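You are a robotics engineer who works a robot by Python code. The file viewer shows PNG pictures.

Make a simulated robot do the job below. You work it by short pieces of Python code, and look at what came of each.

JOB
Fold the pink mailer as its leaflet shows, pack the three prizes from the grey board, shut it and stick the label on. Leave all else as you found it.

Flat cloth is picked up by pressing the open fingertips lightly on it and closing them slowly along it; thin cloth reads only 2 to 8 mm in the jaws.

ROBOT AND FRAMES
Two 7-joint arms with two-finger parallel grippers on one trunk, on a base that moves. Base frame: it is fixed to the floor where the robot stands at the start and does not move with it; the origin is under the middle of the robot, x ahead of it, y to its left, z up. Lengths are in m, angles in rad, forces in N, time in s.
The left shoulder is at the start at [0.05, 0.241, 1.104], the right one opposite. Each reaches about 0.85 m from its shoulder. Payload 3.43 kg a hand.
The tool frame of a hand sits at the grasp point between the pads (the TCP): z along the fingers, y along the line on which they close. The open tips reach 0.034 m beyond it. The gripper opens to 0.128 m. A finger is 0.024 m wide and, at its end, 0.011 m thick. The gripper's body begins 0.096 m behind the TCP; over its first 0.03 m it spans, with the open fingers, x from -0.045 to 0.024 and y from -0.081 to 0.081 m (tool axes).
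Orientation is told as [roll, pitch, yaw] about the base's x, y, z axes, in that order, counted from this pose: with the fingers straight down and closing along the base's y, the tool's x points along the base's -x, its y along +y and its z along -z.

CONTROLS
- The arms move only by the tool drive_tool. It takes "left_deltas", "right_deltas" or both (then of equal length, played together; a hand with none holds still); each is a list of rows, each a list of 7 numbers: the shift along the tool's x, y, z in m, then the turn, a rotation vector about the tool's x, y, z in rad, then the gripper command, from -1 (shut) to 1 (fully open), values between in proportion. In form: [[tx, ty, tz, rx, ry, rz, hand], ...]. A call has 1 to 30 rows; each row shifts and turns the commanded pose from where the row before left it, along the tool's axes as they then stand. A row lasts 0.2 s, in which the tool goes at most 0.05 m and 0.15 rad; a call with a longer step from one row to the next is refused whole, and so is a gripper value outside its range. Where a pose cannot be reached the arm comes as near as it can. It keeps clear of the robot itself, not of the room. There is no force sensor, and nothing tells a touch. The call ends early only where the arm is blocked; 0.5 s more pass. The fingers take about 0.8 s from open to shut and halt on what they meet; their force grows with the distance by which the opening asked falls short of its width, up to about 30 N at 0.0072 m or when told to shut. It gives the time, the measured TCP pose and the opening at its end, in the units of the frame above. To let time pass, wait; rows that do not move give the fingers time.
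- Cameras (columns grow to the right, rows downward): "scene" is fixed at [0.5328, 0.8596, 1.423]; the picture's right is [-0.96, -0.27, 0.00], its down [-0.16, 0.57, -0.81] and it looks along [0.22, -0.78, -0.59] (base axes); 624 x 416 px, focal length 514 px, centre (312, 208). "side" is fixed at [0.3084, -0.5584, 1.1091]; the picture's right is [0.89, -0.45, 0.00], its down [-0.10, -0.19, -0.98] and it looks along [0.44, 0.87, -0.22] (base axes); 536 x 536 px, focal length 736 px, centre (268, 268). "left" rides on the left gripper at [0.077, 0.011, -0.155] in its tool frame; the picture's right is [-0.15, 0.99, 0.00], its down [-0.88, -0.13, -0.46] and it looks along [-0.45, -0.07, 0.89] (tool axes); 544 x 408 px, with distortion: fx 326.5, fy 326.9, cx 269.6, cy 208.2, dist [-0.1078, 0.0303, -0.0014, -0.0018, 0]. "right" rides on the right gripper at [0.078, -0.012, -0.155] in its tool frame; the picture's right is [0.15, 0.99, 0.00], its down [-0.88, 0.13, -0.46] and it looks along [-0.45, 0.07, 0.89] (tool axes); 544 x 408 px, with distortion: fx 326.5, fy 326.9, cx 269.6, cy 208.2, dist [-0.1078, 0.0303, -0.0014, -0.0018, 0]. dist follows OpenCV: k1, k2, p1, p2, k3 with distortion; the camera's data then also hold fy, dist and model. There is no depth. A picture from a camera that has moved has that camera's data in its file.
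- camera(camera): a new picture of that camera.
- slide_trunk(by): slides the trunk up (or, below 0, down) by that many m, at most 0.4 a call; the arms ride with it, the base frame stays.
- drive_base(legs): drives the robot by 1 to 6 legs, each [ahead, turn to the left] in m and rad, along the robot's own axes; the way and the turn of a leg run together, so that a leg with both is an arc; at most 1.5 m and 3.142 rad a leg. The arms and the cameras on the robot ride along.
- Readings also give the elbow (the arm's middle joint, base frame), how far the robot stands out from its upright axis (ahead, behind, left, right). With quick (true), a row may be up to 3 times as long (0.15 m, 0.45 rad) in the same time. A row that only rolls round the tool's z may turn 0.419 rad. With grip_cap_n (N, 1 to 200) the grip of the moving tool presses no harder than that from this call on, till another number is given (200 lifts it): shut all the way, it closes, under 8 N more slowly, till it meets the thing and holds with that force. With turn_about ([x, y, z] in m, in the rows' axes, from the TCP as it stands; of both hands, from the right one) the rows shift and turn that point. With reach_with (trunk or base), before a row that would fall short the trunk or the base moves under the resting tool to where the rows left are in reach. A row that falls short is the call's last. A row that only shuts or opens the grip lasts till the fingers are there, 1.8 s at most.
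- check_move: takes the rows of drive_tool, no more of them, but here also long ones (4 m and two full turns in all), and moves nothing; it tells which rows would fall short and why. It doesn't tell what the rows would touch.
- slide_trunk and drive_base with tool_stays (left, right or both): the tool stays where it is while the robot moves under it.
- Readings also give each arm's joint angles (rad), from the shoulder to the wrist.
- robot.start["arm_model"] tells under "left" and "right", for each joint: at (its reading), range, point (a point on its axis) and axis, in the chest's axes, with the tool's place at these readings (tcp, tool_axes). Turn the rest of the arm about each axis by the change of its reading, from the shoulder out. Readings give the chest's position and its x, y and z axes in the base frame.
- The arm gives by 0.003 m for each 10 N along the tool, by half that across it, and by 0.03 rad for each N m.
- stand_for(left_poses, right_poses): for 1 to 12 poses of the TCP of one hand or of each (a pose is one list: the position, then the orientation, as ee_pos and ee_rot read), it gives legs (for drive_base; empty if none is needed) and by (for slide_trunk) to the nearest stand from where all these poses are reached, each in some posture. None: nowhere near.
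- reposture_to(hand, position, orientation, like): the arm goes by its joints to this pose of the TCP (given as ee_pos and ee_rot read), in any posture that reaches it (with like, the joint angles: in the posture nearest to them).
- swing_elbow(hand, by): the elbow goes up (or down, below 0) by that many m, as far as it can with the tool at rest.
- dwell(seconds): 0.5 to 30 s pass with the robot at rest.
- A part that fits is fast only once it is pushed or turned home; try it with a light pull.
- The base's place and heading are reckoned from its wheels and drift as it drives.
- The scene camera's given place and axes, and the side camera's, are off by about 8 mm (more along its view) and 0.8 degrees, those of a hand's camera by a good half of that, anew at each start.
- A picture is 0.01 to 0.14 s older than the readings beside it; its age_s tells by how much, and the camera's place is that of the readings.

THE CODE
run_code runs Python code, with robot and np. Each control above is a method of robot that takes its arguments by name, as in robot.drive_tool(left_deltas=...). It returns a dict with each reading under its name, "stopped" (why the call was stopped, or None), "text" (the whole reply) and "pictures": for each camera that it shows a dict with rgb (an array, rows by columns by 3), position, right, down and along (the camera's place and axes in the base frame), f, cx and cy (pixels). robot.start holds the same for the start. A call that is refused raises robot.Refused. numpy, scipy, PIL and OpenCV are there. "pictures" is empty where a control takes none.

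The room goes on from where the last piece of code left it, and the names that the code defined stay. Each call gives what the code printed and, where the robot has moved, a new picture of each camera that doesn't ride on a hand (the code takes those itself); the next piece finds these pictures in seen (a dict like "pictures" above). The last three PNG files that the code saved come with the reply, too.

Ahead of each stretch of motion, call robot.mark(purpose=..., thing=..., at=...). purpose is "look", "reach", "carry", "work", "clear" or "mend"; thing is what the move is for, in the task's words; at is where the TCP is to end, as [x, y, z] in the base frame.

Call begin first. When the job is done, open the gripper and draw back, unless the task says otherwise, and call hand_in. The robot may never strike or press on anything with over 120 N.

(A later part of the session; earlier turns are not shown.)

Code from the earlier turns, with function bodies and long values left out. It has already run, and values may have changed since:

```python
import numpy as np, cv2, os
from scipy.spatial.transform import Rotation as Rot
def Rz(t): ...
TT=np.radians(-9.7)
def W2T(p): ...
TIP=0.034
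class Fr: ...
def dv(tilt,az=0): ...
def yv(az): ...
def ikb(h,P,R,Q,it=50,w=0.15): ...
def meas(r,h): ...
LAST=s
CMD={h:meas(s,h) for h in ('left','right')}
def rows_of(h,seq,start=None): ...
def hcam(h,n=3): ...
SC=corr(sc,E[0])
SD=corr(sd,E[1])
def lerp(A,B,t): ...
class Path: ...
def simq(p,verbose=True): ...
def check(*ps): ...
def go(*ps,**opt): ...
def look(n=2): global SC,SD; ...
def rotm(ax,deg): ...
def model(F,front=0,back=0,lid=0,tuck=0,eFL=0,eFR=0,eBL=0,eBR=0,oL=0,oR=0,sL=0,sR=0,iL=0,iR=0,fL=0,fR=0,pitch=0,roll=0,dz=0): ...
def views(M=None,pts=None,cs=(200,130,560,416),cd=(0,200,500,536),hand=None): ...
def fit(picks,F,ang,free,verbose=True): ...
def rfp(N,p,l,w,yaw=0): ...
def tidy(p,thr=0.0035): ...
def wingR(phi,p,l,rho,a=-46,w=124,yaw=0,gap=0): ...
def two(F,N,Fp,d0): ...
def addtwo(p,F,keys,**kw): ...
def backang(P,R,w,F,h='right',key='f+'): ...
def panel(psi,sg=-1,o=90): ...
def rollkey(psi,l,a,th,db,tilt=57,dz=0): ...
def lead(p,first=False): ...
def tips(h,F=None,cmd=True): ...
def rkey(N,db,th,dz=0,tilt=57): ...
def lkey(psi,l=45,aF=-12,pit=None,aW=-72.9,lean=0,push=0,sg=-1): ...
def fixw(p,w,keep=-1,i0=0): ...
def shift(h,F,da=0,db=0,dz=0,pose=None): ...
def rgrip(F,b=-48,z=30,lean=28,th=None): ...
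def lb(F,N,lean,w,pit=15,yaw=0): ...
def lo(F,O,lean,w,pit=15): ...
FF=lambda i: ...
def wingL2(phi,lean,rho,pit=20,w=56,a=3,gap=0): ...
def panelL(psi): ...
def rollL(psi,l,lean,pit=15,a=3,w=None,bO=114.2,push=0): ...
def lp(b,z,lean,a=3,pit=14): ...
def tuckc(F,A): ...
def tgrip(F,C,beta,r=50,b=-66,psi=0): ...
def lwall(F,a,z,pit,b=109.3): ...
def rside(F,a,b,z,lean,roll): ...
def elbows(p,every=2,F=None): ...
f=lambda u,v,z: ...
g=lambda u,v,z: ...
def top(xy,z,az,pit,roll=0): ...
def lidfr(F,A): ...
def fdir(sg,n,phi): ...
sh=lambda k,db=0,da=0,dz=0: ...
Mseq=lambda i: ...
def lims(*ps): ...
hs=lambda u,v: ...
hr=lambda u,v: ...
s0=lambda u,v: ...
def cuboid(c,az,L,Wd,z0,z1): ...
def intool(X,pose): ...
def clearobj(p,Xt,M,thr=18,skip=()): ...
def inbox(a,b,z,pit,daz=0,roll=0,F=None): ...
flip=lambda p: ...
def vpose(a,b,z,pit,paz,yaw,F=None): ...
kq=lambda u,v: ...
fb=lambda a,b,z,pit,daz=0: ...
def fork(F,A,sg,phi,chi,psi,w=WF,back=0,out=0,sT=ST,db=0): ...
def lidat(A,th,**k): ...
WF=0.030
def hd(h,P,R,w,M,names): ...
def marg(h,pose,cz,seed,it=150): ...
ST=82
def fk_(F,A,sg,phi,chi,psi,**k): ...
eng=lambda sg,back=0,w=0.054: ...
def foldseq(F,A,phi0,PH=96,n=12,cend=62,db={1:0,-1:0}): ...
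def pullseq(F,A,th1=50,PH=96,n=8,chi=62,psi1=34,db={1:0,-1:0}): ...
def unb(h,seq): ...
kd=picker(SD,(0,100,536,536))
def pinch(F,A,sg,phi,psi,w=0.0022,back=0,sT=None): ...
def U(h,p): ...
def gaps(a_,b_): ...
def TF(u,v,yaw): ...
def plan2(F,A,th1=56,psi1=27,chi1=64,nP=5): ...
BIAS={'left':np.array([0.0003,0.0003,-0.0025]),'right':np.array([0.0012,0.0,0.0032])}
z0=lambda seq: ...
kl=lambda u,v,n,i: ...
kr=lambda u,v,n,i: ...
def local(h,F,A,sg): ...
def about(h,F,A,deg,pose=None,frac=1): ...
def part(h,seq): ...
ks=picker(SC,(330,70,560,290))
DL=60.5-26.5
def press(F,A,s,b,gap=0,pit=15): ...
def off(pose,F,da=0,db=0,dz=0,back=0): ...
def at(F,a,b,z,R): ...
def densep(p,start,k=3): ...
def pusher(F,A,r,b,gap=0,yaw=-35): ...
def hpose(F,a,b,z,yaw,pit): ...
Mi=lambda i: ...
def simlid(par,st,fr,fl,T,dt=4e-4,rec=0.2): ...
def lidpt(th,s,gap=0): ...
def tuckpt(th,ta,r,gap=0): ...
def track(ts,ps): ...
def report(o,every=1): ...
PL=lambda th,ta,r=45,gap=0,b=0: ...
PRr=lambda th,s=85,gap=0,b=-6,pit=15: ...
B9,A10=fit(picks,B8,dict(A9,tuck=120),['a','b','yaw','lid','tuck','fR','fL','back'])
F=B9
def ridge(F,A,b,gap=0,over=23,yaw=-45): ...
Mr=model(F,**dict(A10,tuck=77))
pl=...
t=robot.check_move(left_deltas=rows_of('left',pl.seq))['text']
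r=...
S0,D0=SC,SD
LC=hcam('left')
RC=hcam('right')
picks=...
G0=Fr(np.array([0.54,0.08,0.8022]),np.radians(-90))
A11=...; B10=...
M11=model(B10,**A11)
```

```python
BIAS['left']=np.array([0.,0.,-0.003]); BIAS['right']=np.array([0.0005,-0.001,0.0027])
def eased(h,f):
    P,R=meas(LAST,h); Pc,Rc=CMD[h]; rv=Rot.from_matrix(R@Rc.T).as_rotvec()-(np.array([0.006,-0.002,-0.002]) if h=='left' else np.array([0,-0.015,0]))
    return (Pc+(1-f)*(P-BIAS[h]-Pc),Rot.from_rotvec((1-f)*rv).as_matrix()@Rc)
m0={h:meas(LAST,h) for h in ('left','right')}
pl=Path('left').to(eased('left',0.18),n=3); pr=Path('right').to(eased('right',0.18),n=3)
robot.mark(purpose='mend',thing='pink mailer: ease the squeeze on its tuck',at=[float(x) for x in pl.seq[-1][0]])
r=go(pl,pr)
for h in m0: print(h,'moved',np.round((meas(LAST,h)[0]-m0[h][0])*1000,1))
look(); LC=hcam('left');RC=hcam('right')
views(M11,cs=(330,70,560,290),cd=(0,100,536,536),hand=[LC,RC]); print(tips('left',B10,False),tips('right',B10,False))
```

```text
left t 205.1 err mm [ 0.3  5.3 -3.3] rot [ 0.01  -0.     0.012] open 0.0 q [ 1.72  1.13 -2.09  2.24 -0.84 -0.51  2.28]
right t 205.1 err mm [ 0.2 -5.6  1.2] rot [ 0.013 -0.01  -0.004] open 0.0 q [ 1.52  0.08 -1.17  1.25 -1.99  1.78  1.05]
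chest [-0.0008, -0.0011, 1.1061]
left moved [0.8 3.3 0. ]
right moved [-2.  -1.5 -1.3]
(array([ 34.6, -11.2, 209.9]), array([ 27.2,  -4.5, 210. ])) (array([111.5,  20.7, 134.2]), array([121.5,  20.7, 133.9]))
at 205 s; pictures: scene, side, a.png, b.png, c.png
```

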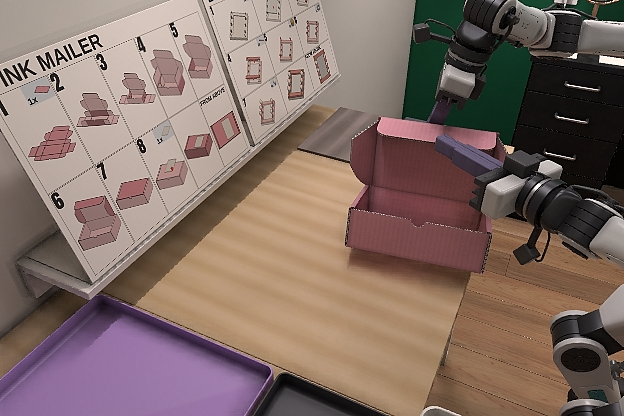

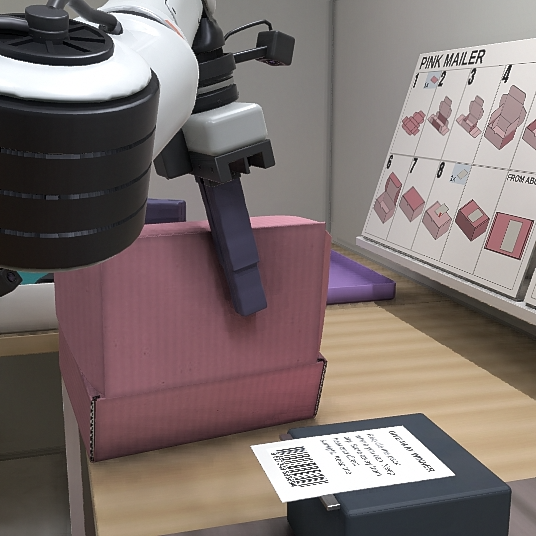

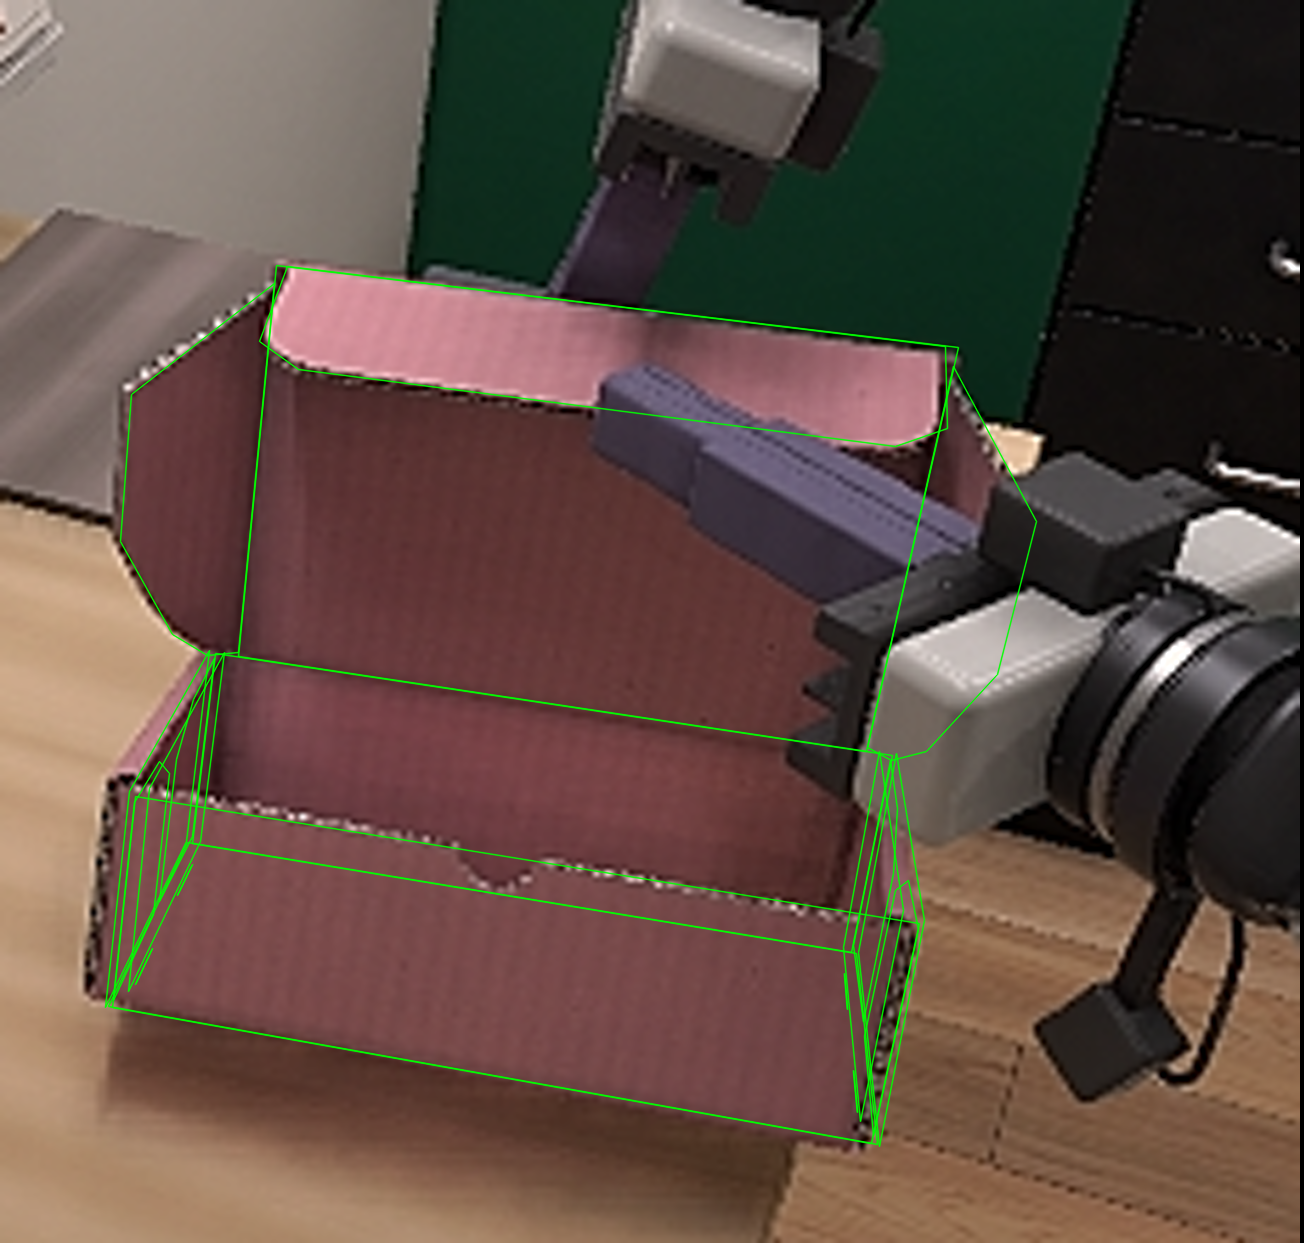

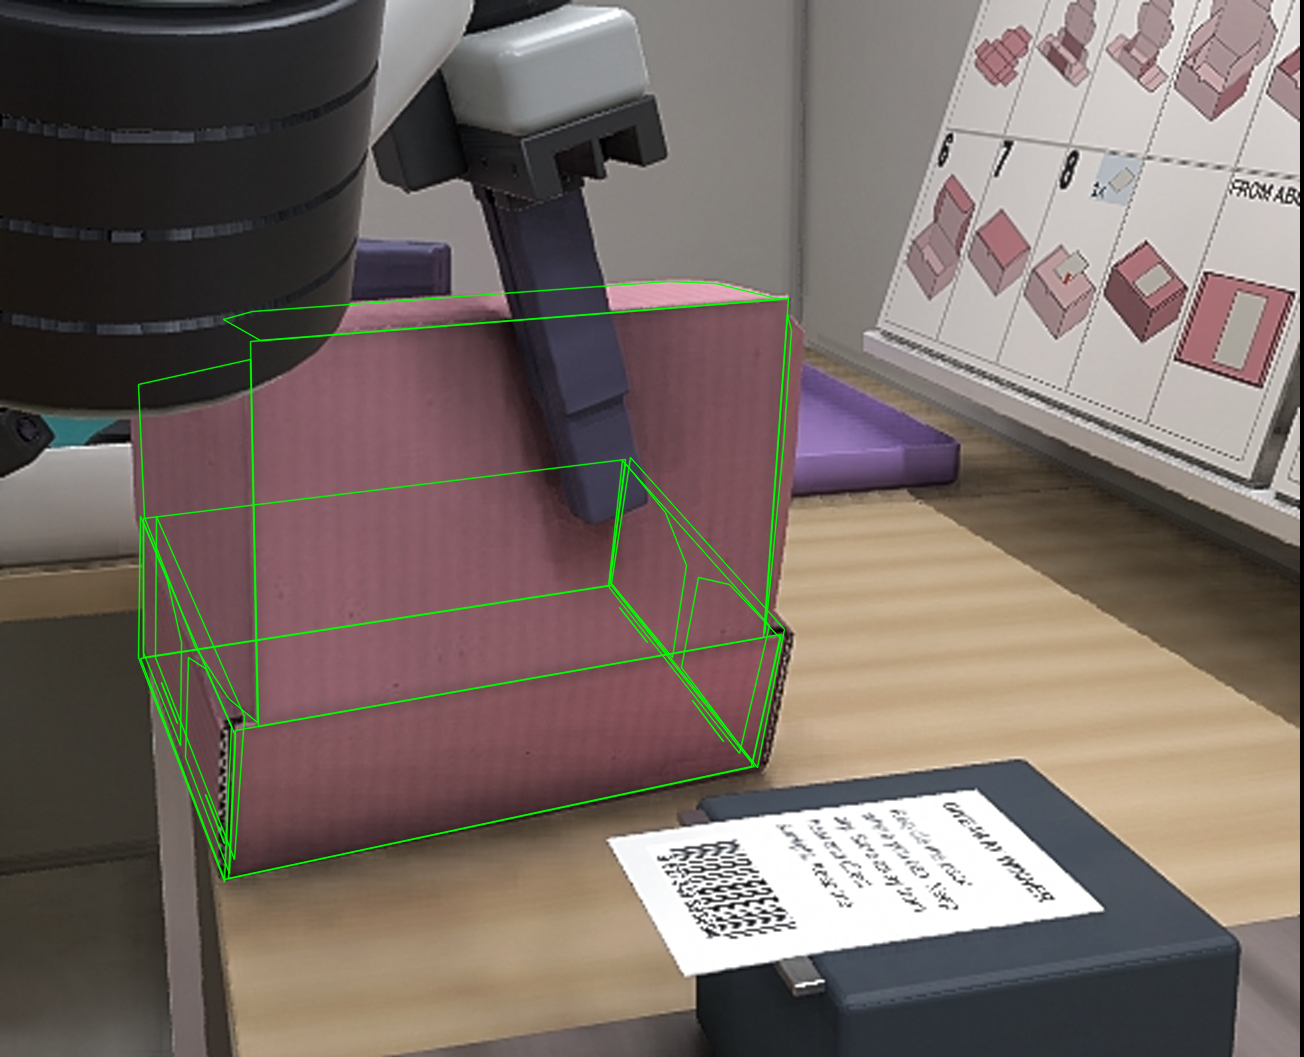

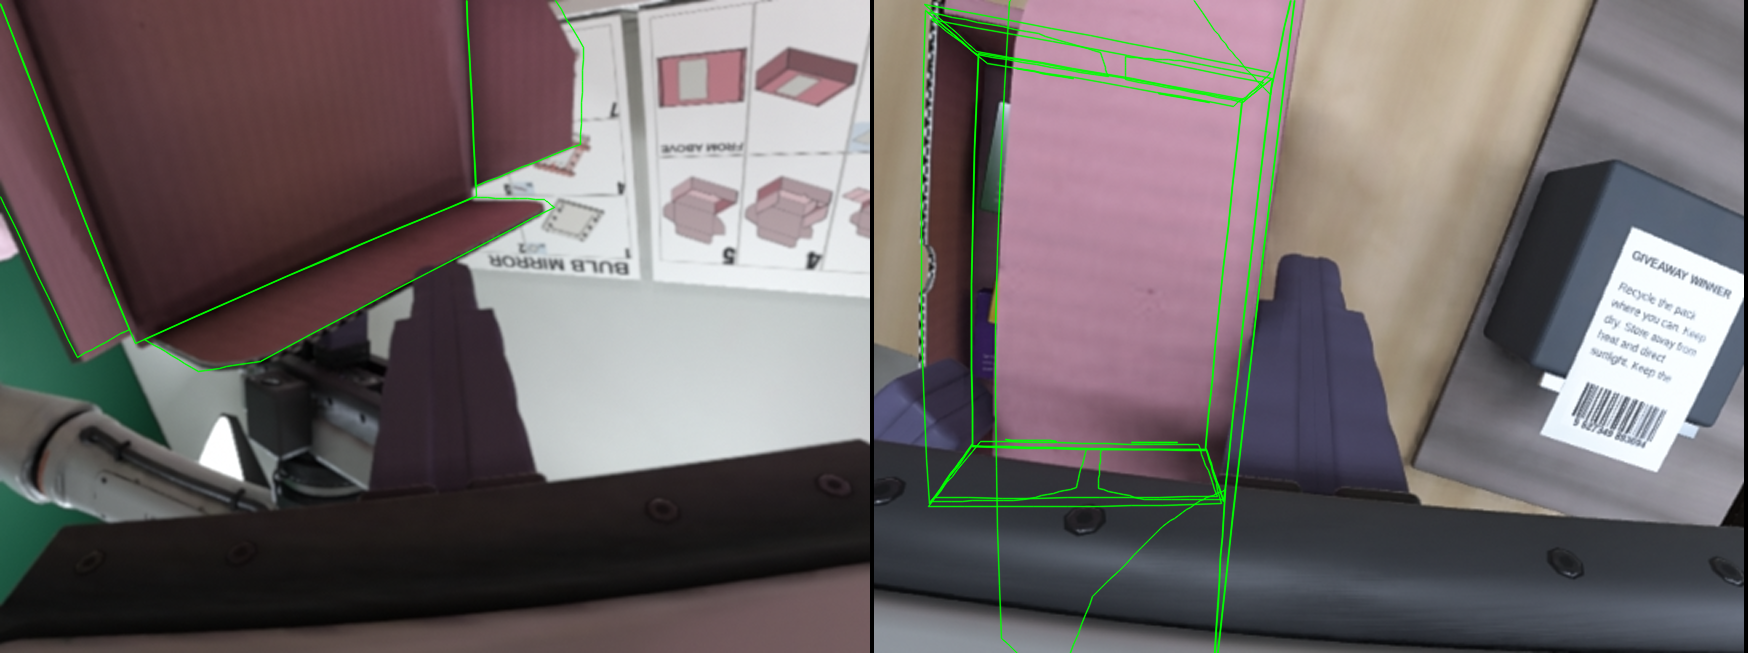

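```python
print(ST,DL,WF)
AF=dict(A11,pitch=0,dz=0,roll=0,back=88.5,tuck=78,fL=55,fR=65)
def rpush(F,A,phi,s=92,d=42,gap=0,lean=35,tw=0):
    "right hand shut, leaning toward +b, its leading tip edge on the outer face of the right lid flap; closing axis along a"
    Hh,sv,n=lidfr(F,A); f,m=fdir(-1,n,phi)
    c=Hh+s*sv+np.array([0,-102.5,0])+d*f-(1.1+gap)*m
    Q=rotm((0,0,1),tw); dd=Q@dv(lean,90); xt=Q@np.array([0,np.cos(np.radians(lean)),np.sin(np.radians(lean))])
    return F.tip(*(c-12*xt),dd,np.cross(dd,xt)),c
def vee(F,A,s,r,b=0,lean=15,gap=0):
    "right hand astride the ridge: one pad's tip on the lid, the other on the tuck"
    th=180-A['back']-A['lid']; Hh,sv,n=lidfr(F,A); e=np.radians(A['back']+A['lid']+A['tuck'])
    t=np.array([np.cos(e),0,np.sin(e)]); nin=np.array([-np.sin(e),0,np.cos(e)])
    p1=Hh+s*sv-1.1*n; p2=Hh+139.5*sv+r*t-1.1*nin; w=np.linalg.norm(p1-p2); u=(p1-p2)/w
    d0=np.array([u[2],0,-u[0]]); l=np.radians(lean); d=np.cos(l)*d0+np.sin(l)*np.array([0,1,0]); xt=-np.sin(l)*d0+np.cos(l)*np.array([0,1,0])
    c=(p1+p2)/2+np.array([0,b,0])+12*xt*(1 if lean>0 else 0)-gap*d0
    return (*F.tip(*c,d,np.cross(d,xt)),w/1000),np.degrees(np.arctan2(u[2],u[0]))
print(np.round(B10.R.T@CMD['right'][1],2)); print(np.round(B10.R.T@vee(B10,lidat(AF,48),90,42)[0][1],2))
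qL=LAST['left_joint angles']; qR=LAST['right_joint angles']
for psi_,u_,v_ in ((-10,.55,.15),(-15,.55,.15),(-20,.55,.15),(-25,.555,.155),(-15,.535,.145),(-20,.535,.15)):
    G=Fr(Rz(TT)@np.array([u_,v_,0.8022]),np.radians(psi_)); out=[]; q=qL
    for ps in (pinch(G,lidat(AF,79),1,55,48,back=50),pinch(G,lidat(AF,79),1,55,48),pinch(G,lidat(AF,82),1,94,48),pinch(G,lidat(AF,48),1,92,48),pinch(G,lidat(AF,48),1,88,48,back=70)):
        q2,m=marg('left',ps,1.104,q,); out.append(m); q=q2 if q2 is not None else q
    out2=[]; q=qR
    for ps in (rpush(G,lidat(AF,79),65)[0],rpush(G,lidat(AF,82),100)[0],rpush(G,lidat(AF,48),95)[0],vee(G,lidat(AF,48,tuck=77),90,42,lean=20)[0],vee(G,lidat(AF,25,tuck=110),90,42,lean=20)[0]):
        q2,m=marg('right',ps,1.104,q); out2.append(m); q=q2 if q2 is not None else q
    print(psi_,u_,v_,'left',np.round(out,2),'right',np.round(out2,2))
```

```text
82 34.0 0.03
[[-0.    1.   -0.01]
 [ 0.97  0.    0.25]
 [ 0.25 -0.01 -0.97]]
[[ 0.06  0.98 -0.21]
 [ 0.97 -0.    0.26]
 [ 0.25 -0.22 -0.94]]
-10 0.55 0.15 left [-1.   -1.   -1.    0.41  0.21] right [0.84 0.88 0.92 0.38 0.64]
-15 0.55 0.15 left [-1.   -1.   -1.    0.45  0.26] right [0.79 0.92 0.82 0.42 0.6 ]
-20 0.55 0.15 left [-1.   -1.   -1.    0.49  0.31] right [0.86 0.91 0.72 0.45 0.56]
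-25 0.555 0.155 left [-1.   -1.   -1.    0.57  0.41] right [0.78 0.84 0.67 0.45 0.5 ]
-15 0.535 0.145 left [-1.   -1.   -1.    0.4   0.21] right [0.83 0.93 0.74 0.48 0.62]
-20 0.535 0.15 left [-1.   -1.   -1.    0.44  0.27] right [0.79 0.84 0.66 0.49 0.56]
at 205 s; pictures: none, as the robot has not moved
```

```python
def chain(h,poses,q,k=6,cz=1.104,verbose=True):
    c=np.array([0,0,cz]); q=np.array(q); res=[]
    for A_,B_ in zip(poses,poses[1:]):
        worst=9; we=0; m6=9; dq=0
        for j in range(1,k+1):
            P,R=lerp(A_,B_,j/k); Q,e,m,el=ikb(h,P-c,R,[q],it=16,w=0.05); dq=max(dq,np.abs(Q[0]-q).max()); q=Q[0]; worst=min(worst,m[0]); we=max(we,e[0]); m6=min(m6,abs(q[5]))
        if verbose: print('   q',np.round(q,2),'margin %.2f err %.3f min|j6| %.2f dq %.2f'%(worst,we,m6,dq),'elbow',np.round(el[0]+c,2),'wrist',np.round(P-0.236*R[:,2],2))
    return q
for psi_,u_,v_,ps_ in ((-15,.55,.15,48),(-8,.55,.15,48),(-15,.55,.15,56)):
    G=Fr(Rz(TT)@np.array([u_,v_,0.8022]),np.radians(psi_)); print(psi_,ps_)
    chain('left',[CMD['left'],hpose(G,-22,-5,212,-5,0),pinch(G,lidat(AF,79),1,55,ps_,back=60),pinch(G,lidat(AF,79),1,55,ps_),pinch(G,lidat(AF,82),1,94,ps_),pinch(G,lidat(AF,48),1,92,ps_),pinch(G,lidat(AF,48),1,88,ps_,back=70)],qL)
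```

```text
-15 48
   q [ 1.41  0.78 -1.78  2.35 -0.35 -1.26  1.72] margin 0.16 err 0.000 min|j6| 0.61 dq 0.17 elbow [0.28 0.44 1.06] wrist [0.29 0.15 1.01]
   q [ 2.    1.16 -2.07  1.83  2.05 -0.46 -0.53] margin 0.13 err 0.000 min|j6| 0.15 dq 1.03 elbow [0.18 0.52 1.15] wrist [0.43 0.36 1.11]
   q [ 1.65  1.03 -1.75  1.71  1.82 -0.47 -0.39] margin 0.57 err 0.000 min|j6| 0.47 dq 0.08 elbow [0.22 0.5  1.12] wrist [0.47 0.33 1.08]
   q [ 1.54  0.84 -1.59  2.03  0.63 -1.08  1.25] margin 0.48 err 0.000 min|j6| 0.43 dq 0.44 elbow [0.27 0.46 1.1 ] wrist [0.4  0.19 1.09]
   q [ 0.88  0.94 -1.5   2.07 -0.75 -0.97  1.86] margin 0.36 err 0.000 min|j6| 0.97 dq 0.24 elbow [0.21 0.48 0.98] wrist [0.33 0.22 0.9 ]
   q [ 0.69  1.13 -1.42  2.26 -0.91 -0.93  1.87] margin 0.26 err 0.000 min|j6| 0.93 dq 0.03 elbow [0.15 0.51 0.99] wrist [0.27 0.25 0.9 ]
-8 48
   q [ 1.38  0.64 -1.75  2.32 -0.32 -1.48  1.68] margin 0.15 err 0.000 min|j6| 0.65 dq 0.20 elbow [0.3  0.41 1.05] wrist [0.28 0.11 1.01]
   q [ 1.96  1.24 -1.99  2.    1.56 -0.48 -0.01] margin 0.15 err 0.000 min|j6| 0.45 dq 0.56 elbow [0.16 0.53 1.14] wrist [0.4  0.34 1.11]
   q [ 1.65  1.09 -1.73  1.87  1.39 -0.48  0.09] margin 0.53 err 0.000 min|j6| 0.48 dq 0.07 elbow [0.21 0.51 1.11] wrist [0.44 0.31 1.08]
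   q [ 1.47  0.8  -1.51  2.07  0.57 -1.28  1.35] margin 0.43 err 0.000 min|j6| 0.55 dq 0.38 elbow [0.28 0.45 1.08] wrist [0.39 0.17 1.09]
   q [ 0.92  0.86 -1.58  2.11 -0.71 -1.21  1.81] margin 0.32 err 0.000 min|j6| 1.21 dq 0.22 elbow [0.22 0.46 0.97] wrist [0.31 0.19 0.9 ]
   q [ 0.7   1.03 -1.5   2.31 -0.87 -1.18  1.74] margin 0.20 err 0.000 min|j6| 1.18 dq 0.04 elbow [0.17 0.5  0.97] wrist [0.25 0.21 0.9 ]
-15 56
   q [ 1.41  0.78 -1.78  2.35 -0.35 -1.26  1.72] margin 0.16 err 0.000 min|j6| 0.61 dq 0.17 elbow [0.28 0.44 1.06] wrist [0.29 0.15 1.01]
   q [ 2.26  1.09 -2.55  1.84  0.04  0.24  1.52] margin 0.02 err 0.000 min|j6| 0.02 dq 0.51 elbow [0.18 0.51 1.19] wrist [0.42 0.38 1.07]
   q [ 1.94  0.99 -2.25  1.72 -0.15  0.17  1.68] margin 0.08 err 0.000 min|j6| 0.17 dq 0.07 elbow [0.23 0.49 1.16] wrist [0.46 0.34 1.05]
   q [ 1.83  0.81 -2.04  2.09  0.35 -0.96  1.68] margin 0.18 err 0.000 min|j6| 0.02 dq 0.19 elbow [0.27 0.45 1.15] wrist [0.38 0.19 1.06]
   q [ 1.02  0.88 -1.75  1.96 -0.97 -1.12  2.12] margin 0.38 err 0.000 min|j6| 1.00 dq 0.23 elbow [0.23 0.47 0.99] wrist [0.33 0.21 0.86]
   q [ 0.76  1.06 -1.61  2.12 -1.19 -1.05  2.1 ] margin 0.40 err 0.000 min|j6| 1.05 dq 0.05 elbow [0.17 0.5  0.98] wrist [0.27 0.25 0.85]
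at 205 s; pictures: none, as the robot has not moved
```

```python
psi0=np.degrees(B10.th)-1.2; psi1=-5
GF=Fr(Rz(TT)@np.array([.552,.16,0.8022]),np.radians(psi1))
C0=B10.p(103,0,203.5); C1=GF.p(58.7,0,206.6+0.5)
N=14; vel=np.array([.5,.9]+[1]*(N-4)+[.9,.5]); tt=np.cumsum(vel)/vel.sum()
R_0=Rz(np.radians(psi0)); loc=lambda P:R_0.T@(P-C0)
PLc,RLc=CMD['left']; PRc,RRc=CMD['right']
head0=np.degrees(np.arctan2(RLc[1,2],RLc[0,2])); g0=head0-psi0; g1=-35-psi1; print(head0,g0,g1)
tipL=loc(PLc+TIP*RLc[:,2]); cornerR=tipL-0.009*yv(g0)
cR=np.array([0.001,0.003,0.]); 
L_,R_,Ms=[],[],[]
for t in tt:
    ps=psi0+(psi1-psi0)*t; Rt=Rz(np.radians(ps)); f=min(1,t/0.45); pit=-16.1*(1-f); th=79.5+4.5*f
    At=lidat(dict(A11,pitch=pit,roll=0,dz=72.6*np.sin(np.radians(-pit))-0.6*(1-f),tuck=96.4-12*f),th)
    G_=Fr(np.array([0,0,0.8022]),np.radians(ps)); Lm=model(G_,**At)['lid']; rc=(Lm[2]+Lm[3])/2
    C=C0+(C1-C0)*t; C[2]=rc[2]+0.0005*f; G_=Fr(np.array([*(C-rc)[:2],0.8022]),np.radians(ps)); Ms.append(model(G_,**At))
    g=g0+(g1-g0)*t
    tp=cornerR+0.009*yv(g) if g>=0 else cornerR+0.018*yv(0)-0.009*yv(g)
    tp=tp-np.array([0.001*f,0,0]); Rl=Rz(np.radians(ps+g-head0))@RLc
    L_.append((C+Rt@tp-TIP*Rl[:,2],Rl,0.))
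    Q=rotm((0,-1,0),7*f); Rr=Rt@Q@R_0.T@RRc
    R_.append((C+Rt@(cR+Q@(loc(PRc)-cR)),Rr,0.))
    cs=np.array([Ms[-1][n][i] for n in ('oL','oR') for i in (0,1)])@Rz(TT)
    print('%.2f psi %.0f ridge z %.1f  u %.3f..%.3f v %.3f..%.3f centre'%(t,ps,(C[2]-.8022)*1000,cs[:,0].min(),cs[:,0].max(),cs[:,1].min(),cs[:,1].max()),np.round(G_.c@Rz(TT),3),hd('right',*R_[-1],Ms[-1],['lid']),hd('left',*L_[-1],Ms[-1],['tuck','fL','fR','front','oL','oR']))
pl=part('left',L_); pr=part('right',R_); lims(pl,pr); print(gaps(L_,R_),gaps([(*meas(LAST,'left'),0)],[(*meas(LAST,'right'),0)]),gaps([(*CMD['left'],0)],[(*CMD['right'],0)])); check(pl,pr); elbows(pl,3,GF); elbows(pr,3,GF)
```

```text
-42.25229926482829 48.308546313307325 -30
0.04 psi -87 ridge z 203.9  u 0.393..0.643 v 0.117..0.303 centre [0.518 0.21  0.802] {'lid': -1} {'tuck': 0, 'fL': 127, 'fR': 53, 'front': 47, 'oL': 163, 'oR': 47}
0.11 psi -81 ridge z 205.1  u 0.386..0.644 v 0.102..0.308 centre [0.515 0.205 0.802] {'lid': -1} {'tuck': 0, 'fL': 126, 'fR': 64, 'front': 54, 'oL': 165, 'oR': 54}
0.19 psi -75 ridge z 206.1  u 0.382..0.646 v 0.086..0.311 centre [0.514 0.198 0.802] {'lid': -1} {'tuck': 0, 'fL': 124, 'fR': 76, 'front': 67, 'oL': 167, 'oR': 67}
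0.27 psi -68 ridge z 206.8  u 0.381..0.649 v 0.071..0.312 centre [0.515 0.191 0.802] {'lid': -1} {'tuck': 0, 'fL': 123, 'fR': 89, 'front': 82, 'oL': 170, 'oR': 83}
0.34 psi -61 ridge z 207.2  u 0.385..0.651 v 0.057..0.311 centre [0.518 0.184 0.802] {'lid': -1} {'tuck': 0, 'fL': 121, 'fR': 101, 'front': 96, 'oL': 165, 'oR': 100}
0.42 psi -54 ridge z 207.2  u 0.393..0.654 v 0.046..0.308 centre [0.524 0.177 0.802] {'lid': -1} {'tuck': 0, 'fL': 120, 'fR': 104, 'front': 109, 'oL': 162, 'oR': 118}
0.50 psi -48 ridge z 207.1  u 0.401..0.653 v 0.041..0.307 centre [0.527 0.174 0.802] {'lid': 0} {'tuck': 0, 'fL': 119, 'fR': 105, 'front': 115, 'oL': 155, 'oR': 132}
0.58 psi -41 ridge z 207.1  u 0.408..0.649 v 0.039..0.306 centre [0.529 0.173 0.802] {'lid': 0} {'tuck': 0, 'fL': 118, 'fR': 105, 'front': 117, 'oL': 146, 'oR': 137}
0.66 psi -34 ridge z 207.1  u 0.419..0.644 v 0.038..0.303 centre [0.531 0.171 0.802] {'lid': 0} {'tuck': 0, 'fL': 117, 'fR': 105, 'front': 116, 'oL': 139, 'oR': 143}
0.73 psi -28 ridge z 207.1  u 0.431..0.638 v 0.039..0.298 centre [0.535 0.169 0.802] {'lid': 0} {'tuck': 0, 'fL': 117, 'fR': 107, 'front': 112, 'oL': 126, 'oR': 150}
0.81 psi -21 ridge z 207.1  u 0.445..0.632 v 0.042..0.291 centre [0.539 0.166 0.802] {'lid': 0} {'tuck': 0, 'fL': 117, 'fR': 108, 'front': 106, 'oL': 113, 'oR': 159}
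0.89 psi -14 ridge z 207.1  u 0.462..0.625 v 0.046..0.282 centre [0.544 0.164 0.802] {'lid': 0} {'tuck': 0, 'fL': 111, 'fR': 109, 'front': 98, 'oL': 101, 'oR': 167}
0.96 psi -8 ridge z 207.1  u 0.473..0.624 v 0.047..0.275 centre [0.549 0.161 0.802] {'lid': 0} {'tuck': 0, 'fL': 99, 'fR': 110, 'front': 90, 'oL': 90, 'oR': 167}
1.00 psi -5 ridge z 207.1  u 0.470..0.633 v 0.042..0.278 centre [0.552 0.16  0.802] {'lid': 0} {'tuck': 0, 'fL': 92, 'fR': 111, 'front': 85, 'oL': 85, 'oR': 167}
left 14 max step 0.0055 rot 0.0099
right 14 max step 0.0086 rot 0.1186
[27, 26, 25, 24, 23, 22, 22, 23, 23, 23, 24, 24, 24, 24] [35] [28]
left 14 rows; model: worst margin 0.24 err 0.0000 end q [ 1.29  1.   -1.57  2.22 -0.39 -0.63  1.73]
right 14 rows; model: worst margin 0.01 err 0.0168 end q [ 1.73 -0.39 -1.44  0.06 -1.47  1.5  -1.06]
right hand would fall short: row 13, 14 (row 13: the arm is stretched; short by 0.007 m and 0.105 rad; no clear posture reaches the last pose from here; it does with the base 0.1 m ahead and 0.0 to the left; it does with the tool turned by [0.175, -0.192, -0.017] rad about the base axes; with reach_with the robot looks for a place from which the rows are in reach)
0 [-35.  18. 214.] w 0 [ 1.65  1.14 -2.    2.24 -0.81 -0.48  2.24] elbow [0.19 0.51 1.11] cam 1.08 e 0.000
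3 [-35.  18. 217.] w 0 [ 1.52  1.16 -1.85  2.26 -0.67 -0.48  2.07] elbow [0.19 0.52 1.09] cam 1.08 e 0.000
6 [-31.  13. 217.] w 0 [ 1.43  1.13 -1.74  2.27 -0.56 -0.52  1.94] elbow [0.2  0.51 1.08] cam 1.08 e 0.000
9 [-22.   5. 217.] w 0 [ 1.36  1.08 -1.66  2.26 -0.47 -0.58  1.83] elbow [0.21 0.5  1.07] cam 1.07 e 0.000
12 [ -9.  -4. 217.] w 0 [ 1.31  1.01 -1.6   2.23 -0.4  -0.62  1.75] elbow [0.22 0.49 1.06] cam 1.06 e 0.000
13 [ -6.  -6. 217.] w 0 [ 1.29  1.   -1.57  2.22 -0.39 -0.63  1.73] elbow [0.23 0.49 1.06] cam 1.05 e 0.000
0 [  5. -52. 133.] w 0 [ 1.57  0.06 -1.25  1.19 -1.92  1.74  0.99] elbow [ 0.36 -0.24  1.11] cam 0.32 e 0.000
3 [ 25. -38. 137.] w 0 [ 1.67  0.02 -1.4   1.04 -1.76  1.6   0.59] elbow [ 0.36 -0.23  1.14] cam 0.33 e 0.000
6 [ 46. -20. 138.] w 0 [ 1.71 -0.04 -1.48  0.88 -1.66  1.5   0.15] elbow [ 0.35 -0.21  1.15] cam 0.35 e 0.000
9 [ 61.  -0. 138.] w 0 [ 1.72 -0.14 -1.48  0.62 -1.56  1.46 -0.36] elbow [ 0.35 -0.18  1.15] cam 0.38 e 0.000
12 [ 73.  18. 138.] w 0 [ 1.73 -0.39 -1.44  0.06 -1.48  1.49 -1.  ] elbow [ 0.32 -0.1   1.15] cam 0.46 e 0.011
13 [ 75.  20. 138.] w 0 [ 1.73 -0.39 -1.44  0.06 -1.47  1.5  -1.06] elbow [ 0.32 -0.11  1.15] cam 0.46 e 0.017
at 205 s; pictures: scene, side
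```

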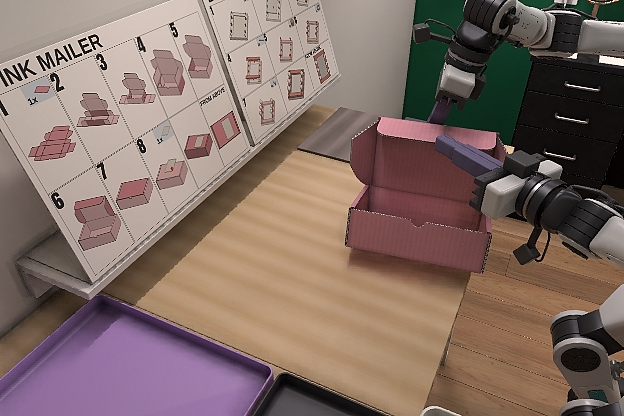

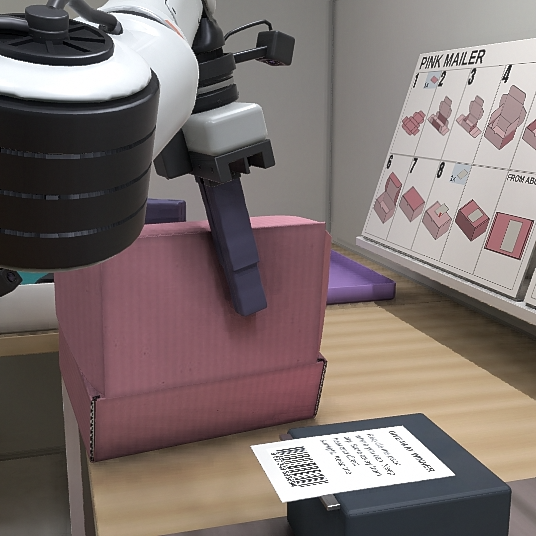

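```python
def carry(psi1,u_,v_,lean,roll=6,N=14,verbose=False):
    GF=Fr(Rz(TT)@np.array([u_,v_,0.8022]),np.radians(psi1)); C1=GF.p(58.7,0,207.1); g1=-35-psi1
    vel=np.array([.5,.9]+[1]*(N-4)+[.9,.5]); tt=np.cumsum(vel)/vel.sum(); L_,R_,Ms=[],[],[]
    for t in tt:
        ps=psi0+(psi1-psi0)*t; Rt=Rz(np.radians(ps)); f=min(1,t/0.45); pit=-16.1*(1-f); th=79.5+4.5*f
        At=lidat(dict(A11,pitch=pit,roll=0,dz=72.6*np.sin(np.radians(-pit))-0.6*(1-f),tuck=96.4-12*f),th)
        G_=Fr(np.array([0,0,0.8022]),np.radians(ps)); Lm=model(G_,**At)['lid']; rc=(Lm[2]+Lm[3])/2
        C=C0+(C1-C0)*t+np.array([0.014,0,0])*np.sin(np.pi*t); C[2]=rc[2]+0.0005*f; G_=Fr(np.array([*(C-rc)[:2],0.8022]),np.radians(ps)); Ms.append(model(G_,**At))
        g=g0+(g1-g0)*t
        tp=cornerR+0.009*yv(g) if g>=0 else cornerR+0.018*yv(0)-0.009*yv(g)
        tp=tp-np.array([0.001*f,0,0]); Rl=Rz(np.radians(ps+g-head0))@RLc
        L_.append((C+Rt@tp-TIP*Rl[:,2],Rl,0.))
        Q=rotm((0,-1,0),roll*f)@rotm((1,0,0),lean*t); Rr=Rt@Q@R_0.T@RRc
        R_.append((C+Rt@(cR+Q@(loc(PRc)-cR)),Rr,0.))
        cs=np.array([Ms[-1][n][i] for n in ('oL','oR') for i in (0,1)])@Rz(TT)
        if verbose: print('%.2f psi %.0f  u %.3f..%.3f v %.3f..%.3f centre'%(t,ps,cs[:,0].min(),cs[:,0].max(),cs[:,1].min(),cs[:,1].max()),np.round(G_.c@Rz(TT),3),hd('right',*R_[-1],Ms[-1],['lid','tuck']))
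    return GF,part('left',L_),part('right',R_)
for a_ in ((-10,.535,.15,7),(-10,.53,.148,7),(-12,.535,.15,5),(-8,.535,.148,10)):
    GF,pl,pr=carry(*a_); print(a_,min(gaps(pl.seq,pr.seq))); simq(pr); simq(pl)
    chain('left',[pl.seq[-1],off(pl.seq[-1],GF,da=-25),pinch(GF,lidat(AF,80),1,55,48,back=60),pinch(GF,lidat(AF,80),1,55,48),pinch(GF,lidat(AF,82),1,94,48),pinch(GF,lidat(AF,48),1,92,48),pinch(GF,lidat(AF,48),1,88,48,back=70)],simq(pl,False))
```

```text
(-10, 0.535, 0.15, 7) 22
right 14 rows; model: worst margin 0.27 err 0.0000 end q [ 1.68 -0.08 -1.42  0.62 -1.45  1.4  -0.73]
left 14 rows; model: worst margin 0.23 err 0.0000 end q [ 1.28  1.   -1.59  2.28 -0.38 -0.69  1.7 ]
   q [ 1.17  1.04 -1.48  2.38 -0.35 -0.72  1.61] margin 0.14 err 0.000 min|j6| 0.70 dq 0.02 elbow [0.21 0.5  1.04] wrist [0.3  0.21 1.02]
   q [ 1.98  1.26 -2.    1.99  1.69 -0.51 -0.14] margin 0.16 err 0.000 min|j6| 0.33 dq 0.47 elbow [0.16 0.53 1.14] wrist [0.4  0.35 1.12]
   q [ 1.66  1.11 -1.74  1.87  1.5  -0.49 -0.02] margin 0.54 err 0.000 min|j6| 0.49 dq 0.07 elbow [0.21 0.51 1.11] wrist [0.44 0.32 1.09]
   q [ 1.49  0.84 -1.53  2.12  0.58 -1.25  1.34] margin 0.39 err 0.000 min|j6| 0.53 dq 0.40 elbow [0.27 0.46 1.09] wrist [0.38 0.18 1.09]
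   q [ 0.9   0.91 -1.58  2.15 -0.74 -1.17  1.82] margin 0.27 err 0.000 min|j6| 1.17 dq 0.23 elbow [0.21 0.47 0.98] wrist [0.3 0.2 0.9]
   q [ 0.68  1.09 -1.5   2.34 -0.91 -1.14  1.78] margin 0.18 err 0.000 min|j6| 1.14 dq 0.04 elbow [0.15 0.51 0.98] wrist [0.24 0.23 0.9 ]
(-10, 0.53, 0.148, 7) 22
right 14 rows; model: worst margin 0.27 err 0.0000 end q [ 1.68 -0.05 -1.43  0.69 -1.45  1.4  -0.7 ]
left 14 rows; model: worst margin 0.21 err 0.0000 end q [ 1.28  1.   -1.59  2.3  -0.38 -0.71  1.7 ]
   q [ 1.17  1.04 -1.49  2.39 -0.36 -0.74  1.61] margin 0.12 err 0.000 min|j6| 0.72 dq 0.02 elbow [0.21 0.5  1.04] wrist [0.3  0.21 1.02]
   q [ 1.95  1.27 -1.96  2.01  1.66 -0.52 -0.11] margin 0.14 err 0.000 min|j6| 0.34 dq 0.46 elbow [0.15 0.53 1.14] wrist [0.39 0.35 1.12]
   q [ 1.65  1.12 -1.73  1.89  1.48 -0.5   0.  ] margin 0.52 err 0.000 min|j6| 0.50 dq 0.07 elbow [0.2  0.51 1.11] wrist [0.43 0.32 1.09]
   q [ 1.48  0.84 -1.52  2.14  0.57 -1.26  1.35] margin 0.37 err 0.000 min|j6| 0.54 dq 0.39 elbow [0.27 0.46 1.08] wrist [0.37 0.18 1.09]
   q [ 0.89  0.91 -1.58  2.16 -0.75 -1.18  1.82] margin 0.26 err 0.000 min|j6| 1.18 dq 0.23 elbow [0.21 0.47 0.98] wrist [0.3 0.2 0.9]
   q [ 0.67  1.09 -1.51  2.35 -0.92 -1.15  1.78] margin 0.16 err 0.000 min|j6| 1.15 dq 0.04 elbow [0.15 0.51 0.98] wrist [0.23 0.23 0.9 ]
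(-12, 0.535, 0.15, 5) 22
right 14 rows; model: worst margin 0.27 err 0.0000 end q [ 1.69 -0.1  -1.44  0.61 -1.46  1.42 -0.69]
left 14 rows; model: worst margin 0.23 err 0.0000 end q [ 1.28  1.   -1.59  2.28 -0.38 -0.69  1.7 ]
   q [ 1.17  1.04 -1.48  2.37 -0.36 -0.72  1.62] margin 0.14 err 0.000 min|j6| 0.70 dq 0.02 elbow [0.21 0.5  1.04] wrist [0.3  0.21 1.02]
   q [ 2.03  1.23 -2.06  1.94  1.82 -0.49 -0.28] margin 0.16 err 0.000 min|j6| 0.28 dq 0.54 elbow [0.16 0.53 1.15] wrist [0.41 0.36 1.12]
   q [ 1.68  1.09 -1.77  1.83  1.62 -0.48 -0.15] margin 0.58 err 0.000 min|j6| 0.48 dq 0.08 elbow [0.21 0.51 1.12] wrist [0.45 0.32 1.09]
   q [ 1.52  0.85 -1.56  2.11  0.6  -1.19  1.32] margin 0.40 err 0.000 min|j6| 0.49 dq 0.42 elbow [0.27 0.46 1.09] wrist [0.38 0.18 1.09]
   q [ 0.9   0.94 -1.56  2.14 -0.75 -1.1   1.84] margin 0.28 err 0.000 min|j6| 1.10 dq 0.23 elbow [0.21 0.48 0.98] wrist [0.31 0.21 0.9 ]
   q [ 0.68  1.12 -1.49  2.32 -0.92 -1.07  1.82] margin 0.19 err 0.000 min|j6| 1.07 dq 0.04 elbow [0.15 0.51 0.99] wrist [0.24 0.24 0.9 ]
(-8, 0.535, 0.148, 10) 22
right 14 rows; model: worst margin 0.28 err 0.0000 end q [ 1.66 -0.05 -1.39  0.66 -1.43  1.37 -0.77]
left 14 rows; model: worst margin 0.23 err 0.0000 end q [ 1.28  0.99 -1.59  2.28 -0.38 -0.7   1.7 ]
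   q [ 1.17  1.03 -1.48  2.38 -0.35 -0.73  1.61] margin 0.14 err 0.000 min|j6| 0.71 dq 0.02 elbow [0.21 0.5  1.04] wrist [0.3  0.21 1.02]
   q [ 1.93  1.28 -1.93  2.04  1.55 -0.53  0.01] margin 0.15 err 0.000 min|j6| 0.38 dq 0.42 elbow [0.15 0.53 1.14] wrist [0.39 0.34 1.12]
   q [ 1.64  1.12 -1.71  1.92  1.38 -0.51  0.12] margin 0.49 err 0.000 min|j6| 0.51 dq 0.06 elbow [0.2  0.51 1.11] wrist [0.43 0.31 1.09]
   q [ 1.47  0.81 -1.51  2.13  0.56 -1.31  1.37] margin 0.38 err 0.000 min|j6| 0.58 dq 0.36 elbow [0.28 0.45 1.08] wrist [0.37 0.17 1.09]
   q [ 0.91  0.88 -1.6   2.16 -0.73 -1.24  1.8 ] margin 0.26 err 0.000 min|j6| 1.24 dq 0.22 elbow [0.22 0.47 0.97] wrist [0.3  0.19 0.9 ]
   q [ 0.68  1.04 -1.52  2.35 -0.9  -1.21  1.74] margin 0.16 err 0.000 min|j6| 1.21 dq 0.04 elbow [0.16 0.5  0.97] wrist [0.23 0.21 0.9 ]
at 205 s; pictures: none, as the robot has not moved
```

```python
GF,pl,pr=carry(-10,.535,.15,7,verbose=True); lims(pl,pr)
t=robot.check_move(left_deltas=rows_of('left',pl.seq),right_deltas=rows_of('right',pr.seq))['text']; print(t)
restL,restR=pl.seq[7:],pr.seq[7:]
if 'every row' in t:
    robot.mark(purpose='mend',thing='pink mailer: set it down flat and turn it back',at=[float(x) for x in pr.seq[-1][0]])
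    r=go(part('left',pl.seq[:7]),part('right',pr.seq[:7]))
    look(); LC=hcam('left');RC=hcam('right')
    views(None,cs=(330,70,560,290),cd=(0,100,536,536),hand=[LC,RC])
```

```text
0.04 psi -87  u 0.394..0.644 v 0.117..0.302 centre [0.519 0.21  0.802] {'lid': -1, 'tuck': -1}
0.11 psi -82  u 0.390..0.648 v 0.102..0.306 centre [0.519 0.204 0.802] {'lid': -1, 'tuck': -1}
0.19 psi -75  u 0.388..0.652 v 0.086..0.309 centre [0.52  0.197 0.802] {'lid': -1, 'tuck': -1}
0.27 psi -69  u 0.389..0.656 v 0.071..0.309 centre [0.522 0.19  0.802] {'lid': -1, 'tuck': -1}
0.34 psi -63  u 0.393..0.660 v 0.057..0.307 centre [0.526 0.182 0.802] {'lid': -1, 'tuck': -1}
0.42 psi -57  u 0.400..0.663 v 0.045..0.304 centre [0.532 0.175 0.802] {'lid': -1, 'tuck': -1}
0.50 psi -50  u 0.406..0.662 v 0.038..0.303 centre [0.534 0.171 0.802] {'lid': -1, 'tuck': -1}
0.58 psi -44  u 0.411..0.657 v 0.035..0.302 centre [0.534 0.169 0.802] {'lid': -1, 'tuck': -1}
0.66 psi -38  u 0.417..0.651 v 0.033..0.299 centre [0.534 0.166 0.802] {'lid': -1, 'tuck': -1}
0.73 psi -31  u 0.425..0.643 v 0.032..0.294 centre [0.534 0.163 0.802] {'lid': -1, 'tuck': -1}
0.81 psi -25  u 0.434..0.633 v 0.032..0.287 centre [0.534 0.159 0.802] {'lid': -1, 'tuck': -1}
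0.89 psi -19  u 0.444..0.623 v 0.033..0.278 centre [0.534 0.156 0.802] {'lid': -1, 'tuck': -1}
0.96 psi -13  u 0.455..0.613 v 0.035..0.269 centre [0.534 0.152 0.802] {'lid': -1, 'tuck': -1}
1.00 psi -10  u 0.461..0.608 v 0.037..0.263 centre [0.535 0.15  0.802] {'lid': -1, 'tuck': -1}
left 14 max step 0.0042 rot 0.0099
right 14 max step 0.0099 rot 0.1126
every row is in reach
left t 207.0 err mm [-2.9  1.  -4.3] rot [ 0.011  0.004 -0.009] open 0.0 q [ 1.75  1.06 -2.11  2.25 -0.7  -0.61  2.18]
right t 207.0 err mm [ 3.1 -5.3  3.3] rot [ 0.001 -0.01  -0.01 ] open 0.0 q [ 1.58  0.01 -1.22  0.98 -1.94  1.58  0.19]
chest [-0.0006, -0.0012, 1.1061]
at 207 s; pictures: scene, side, a.png, b.png, c.png
```

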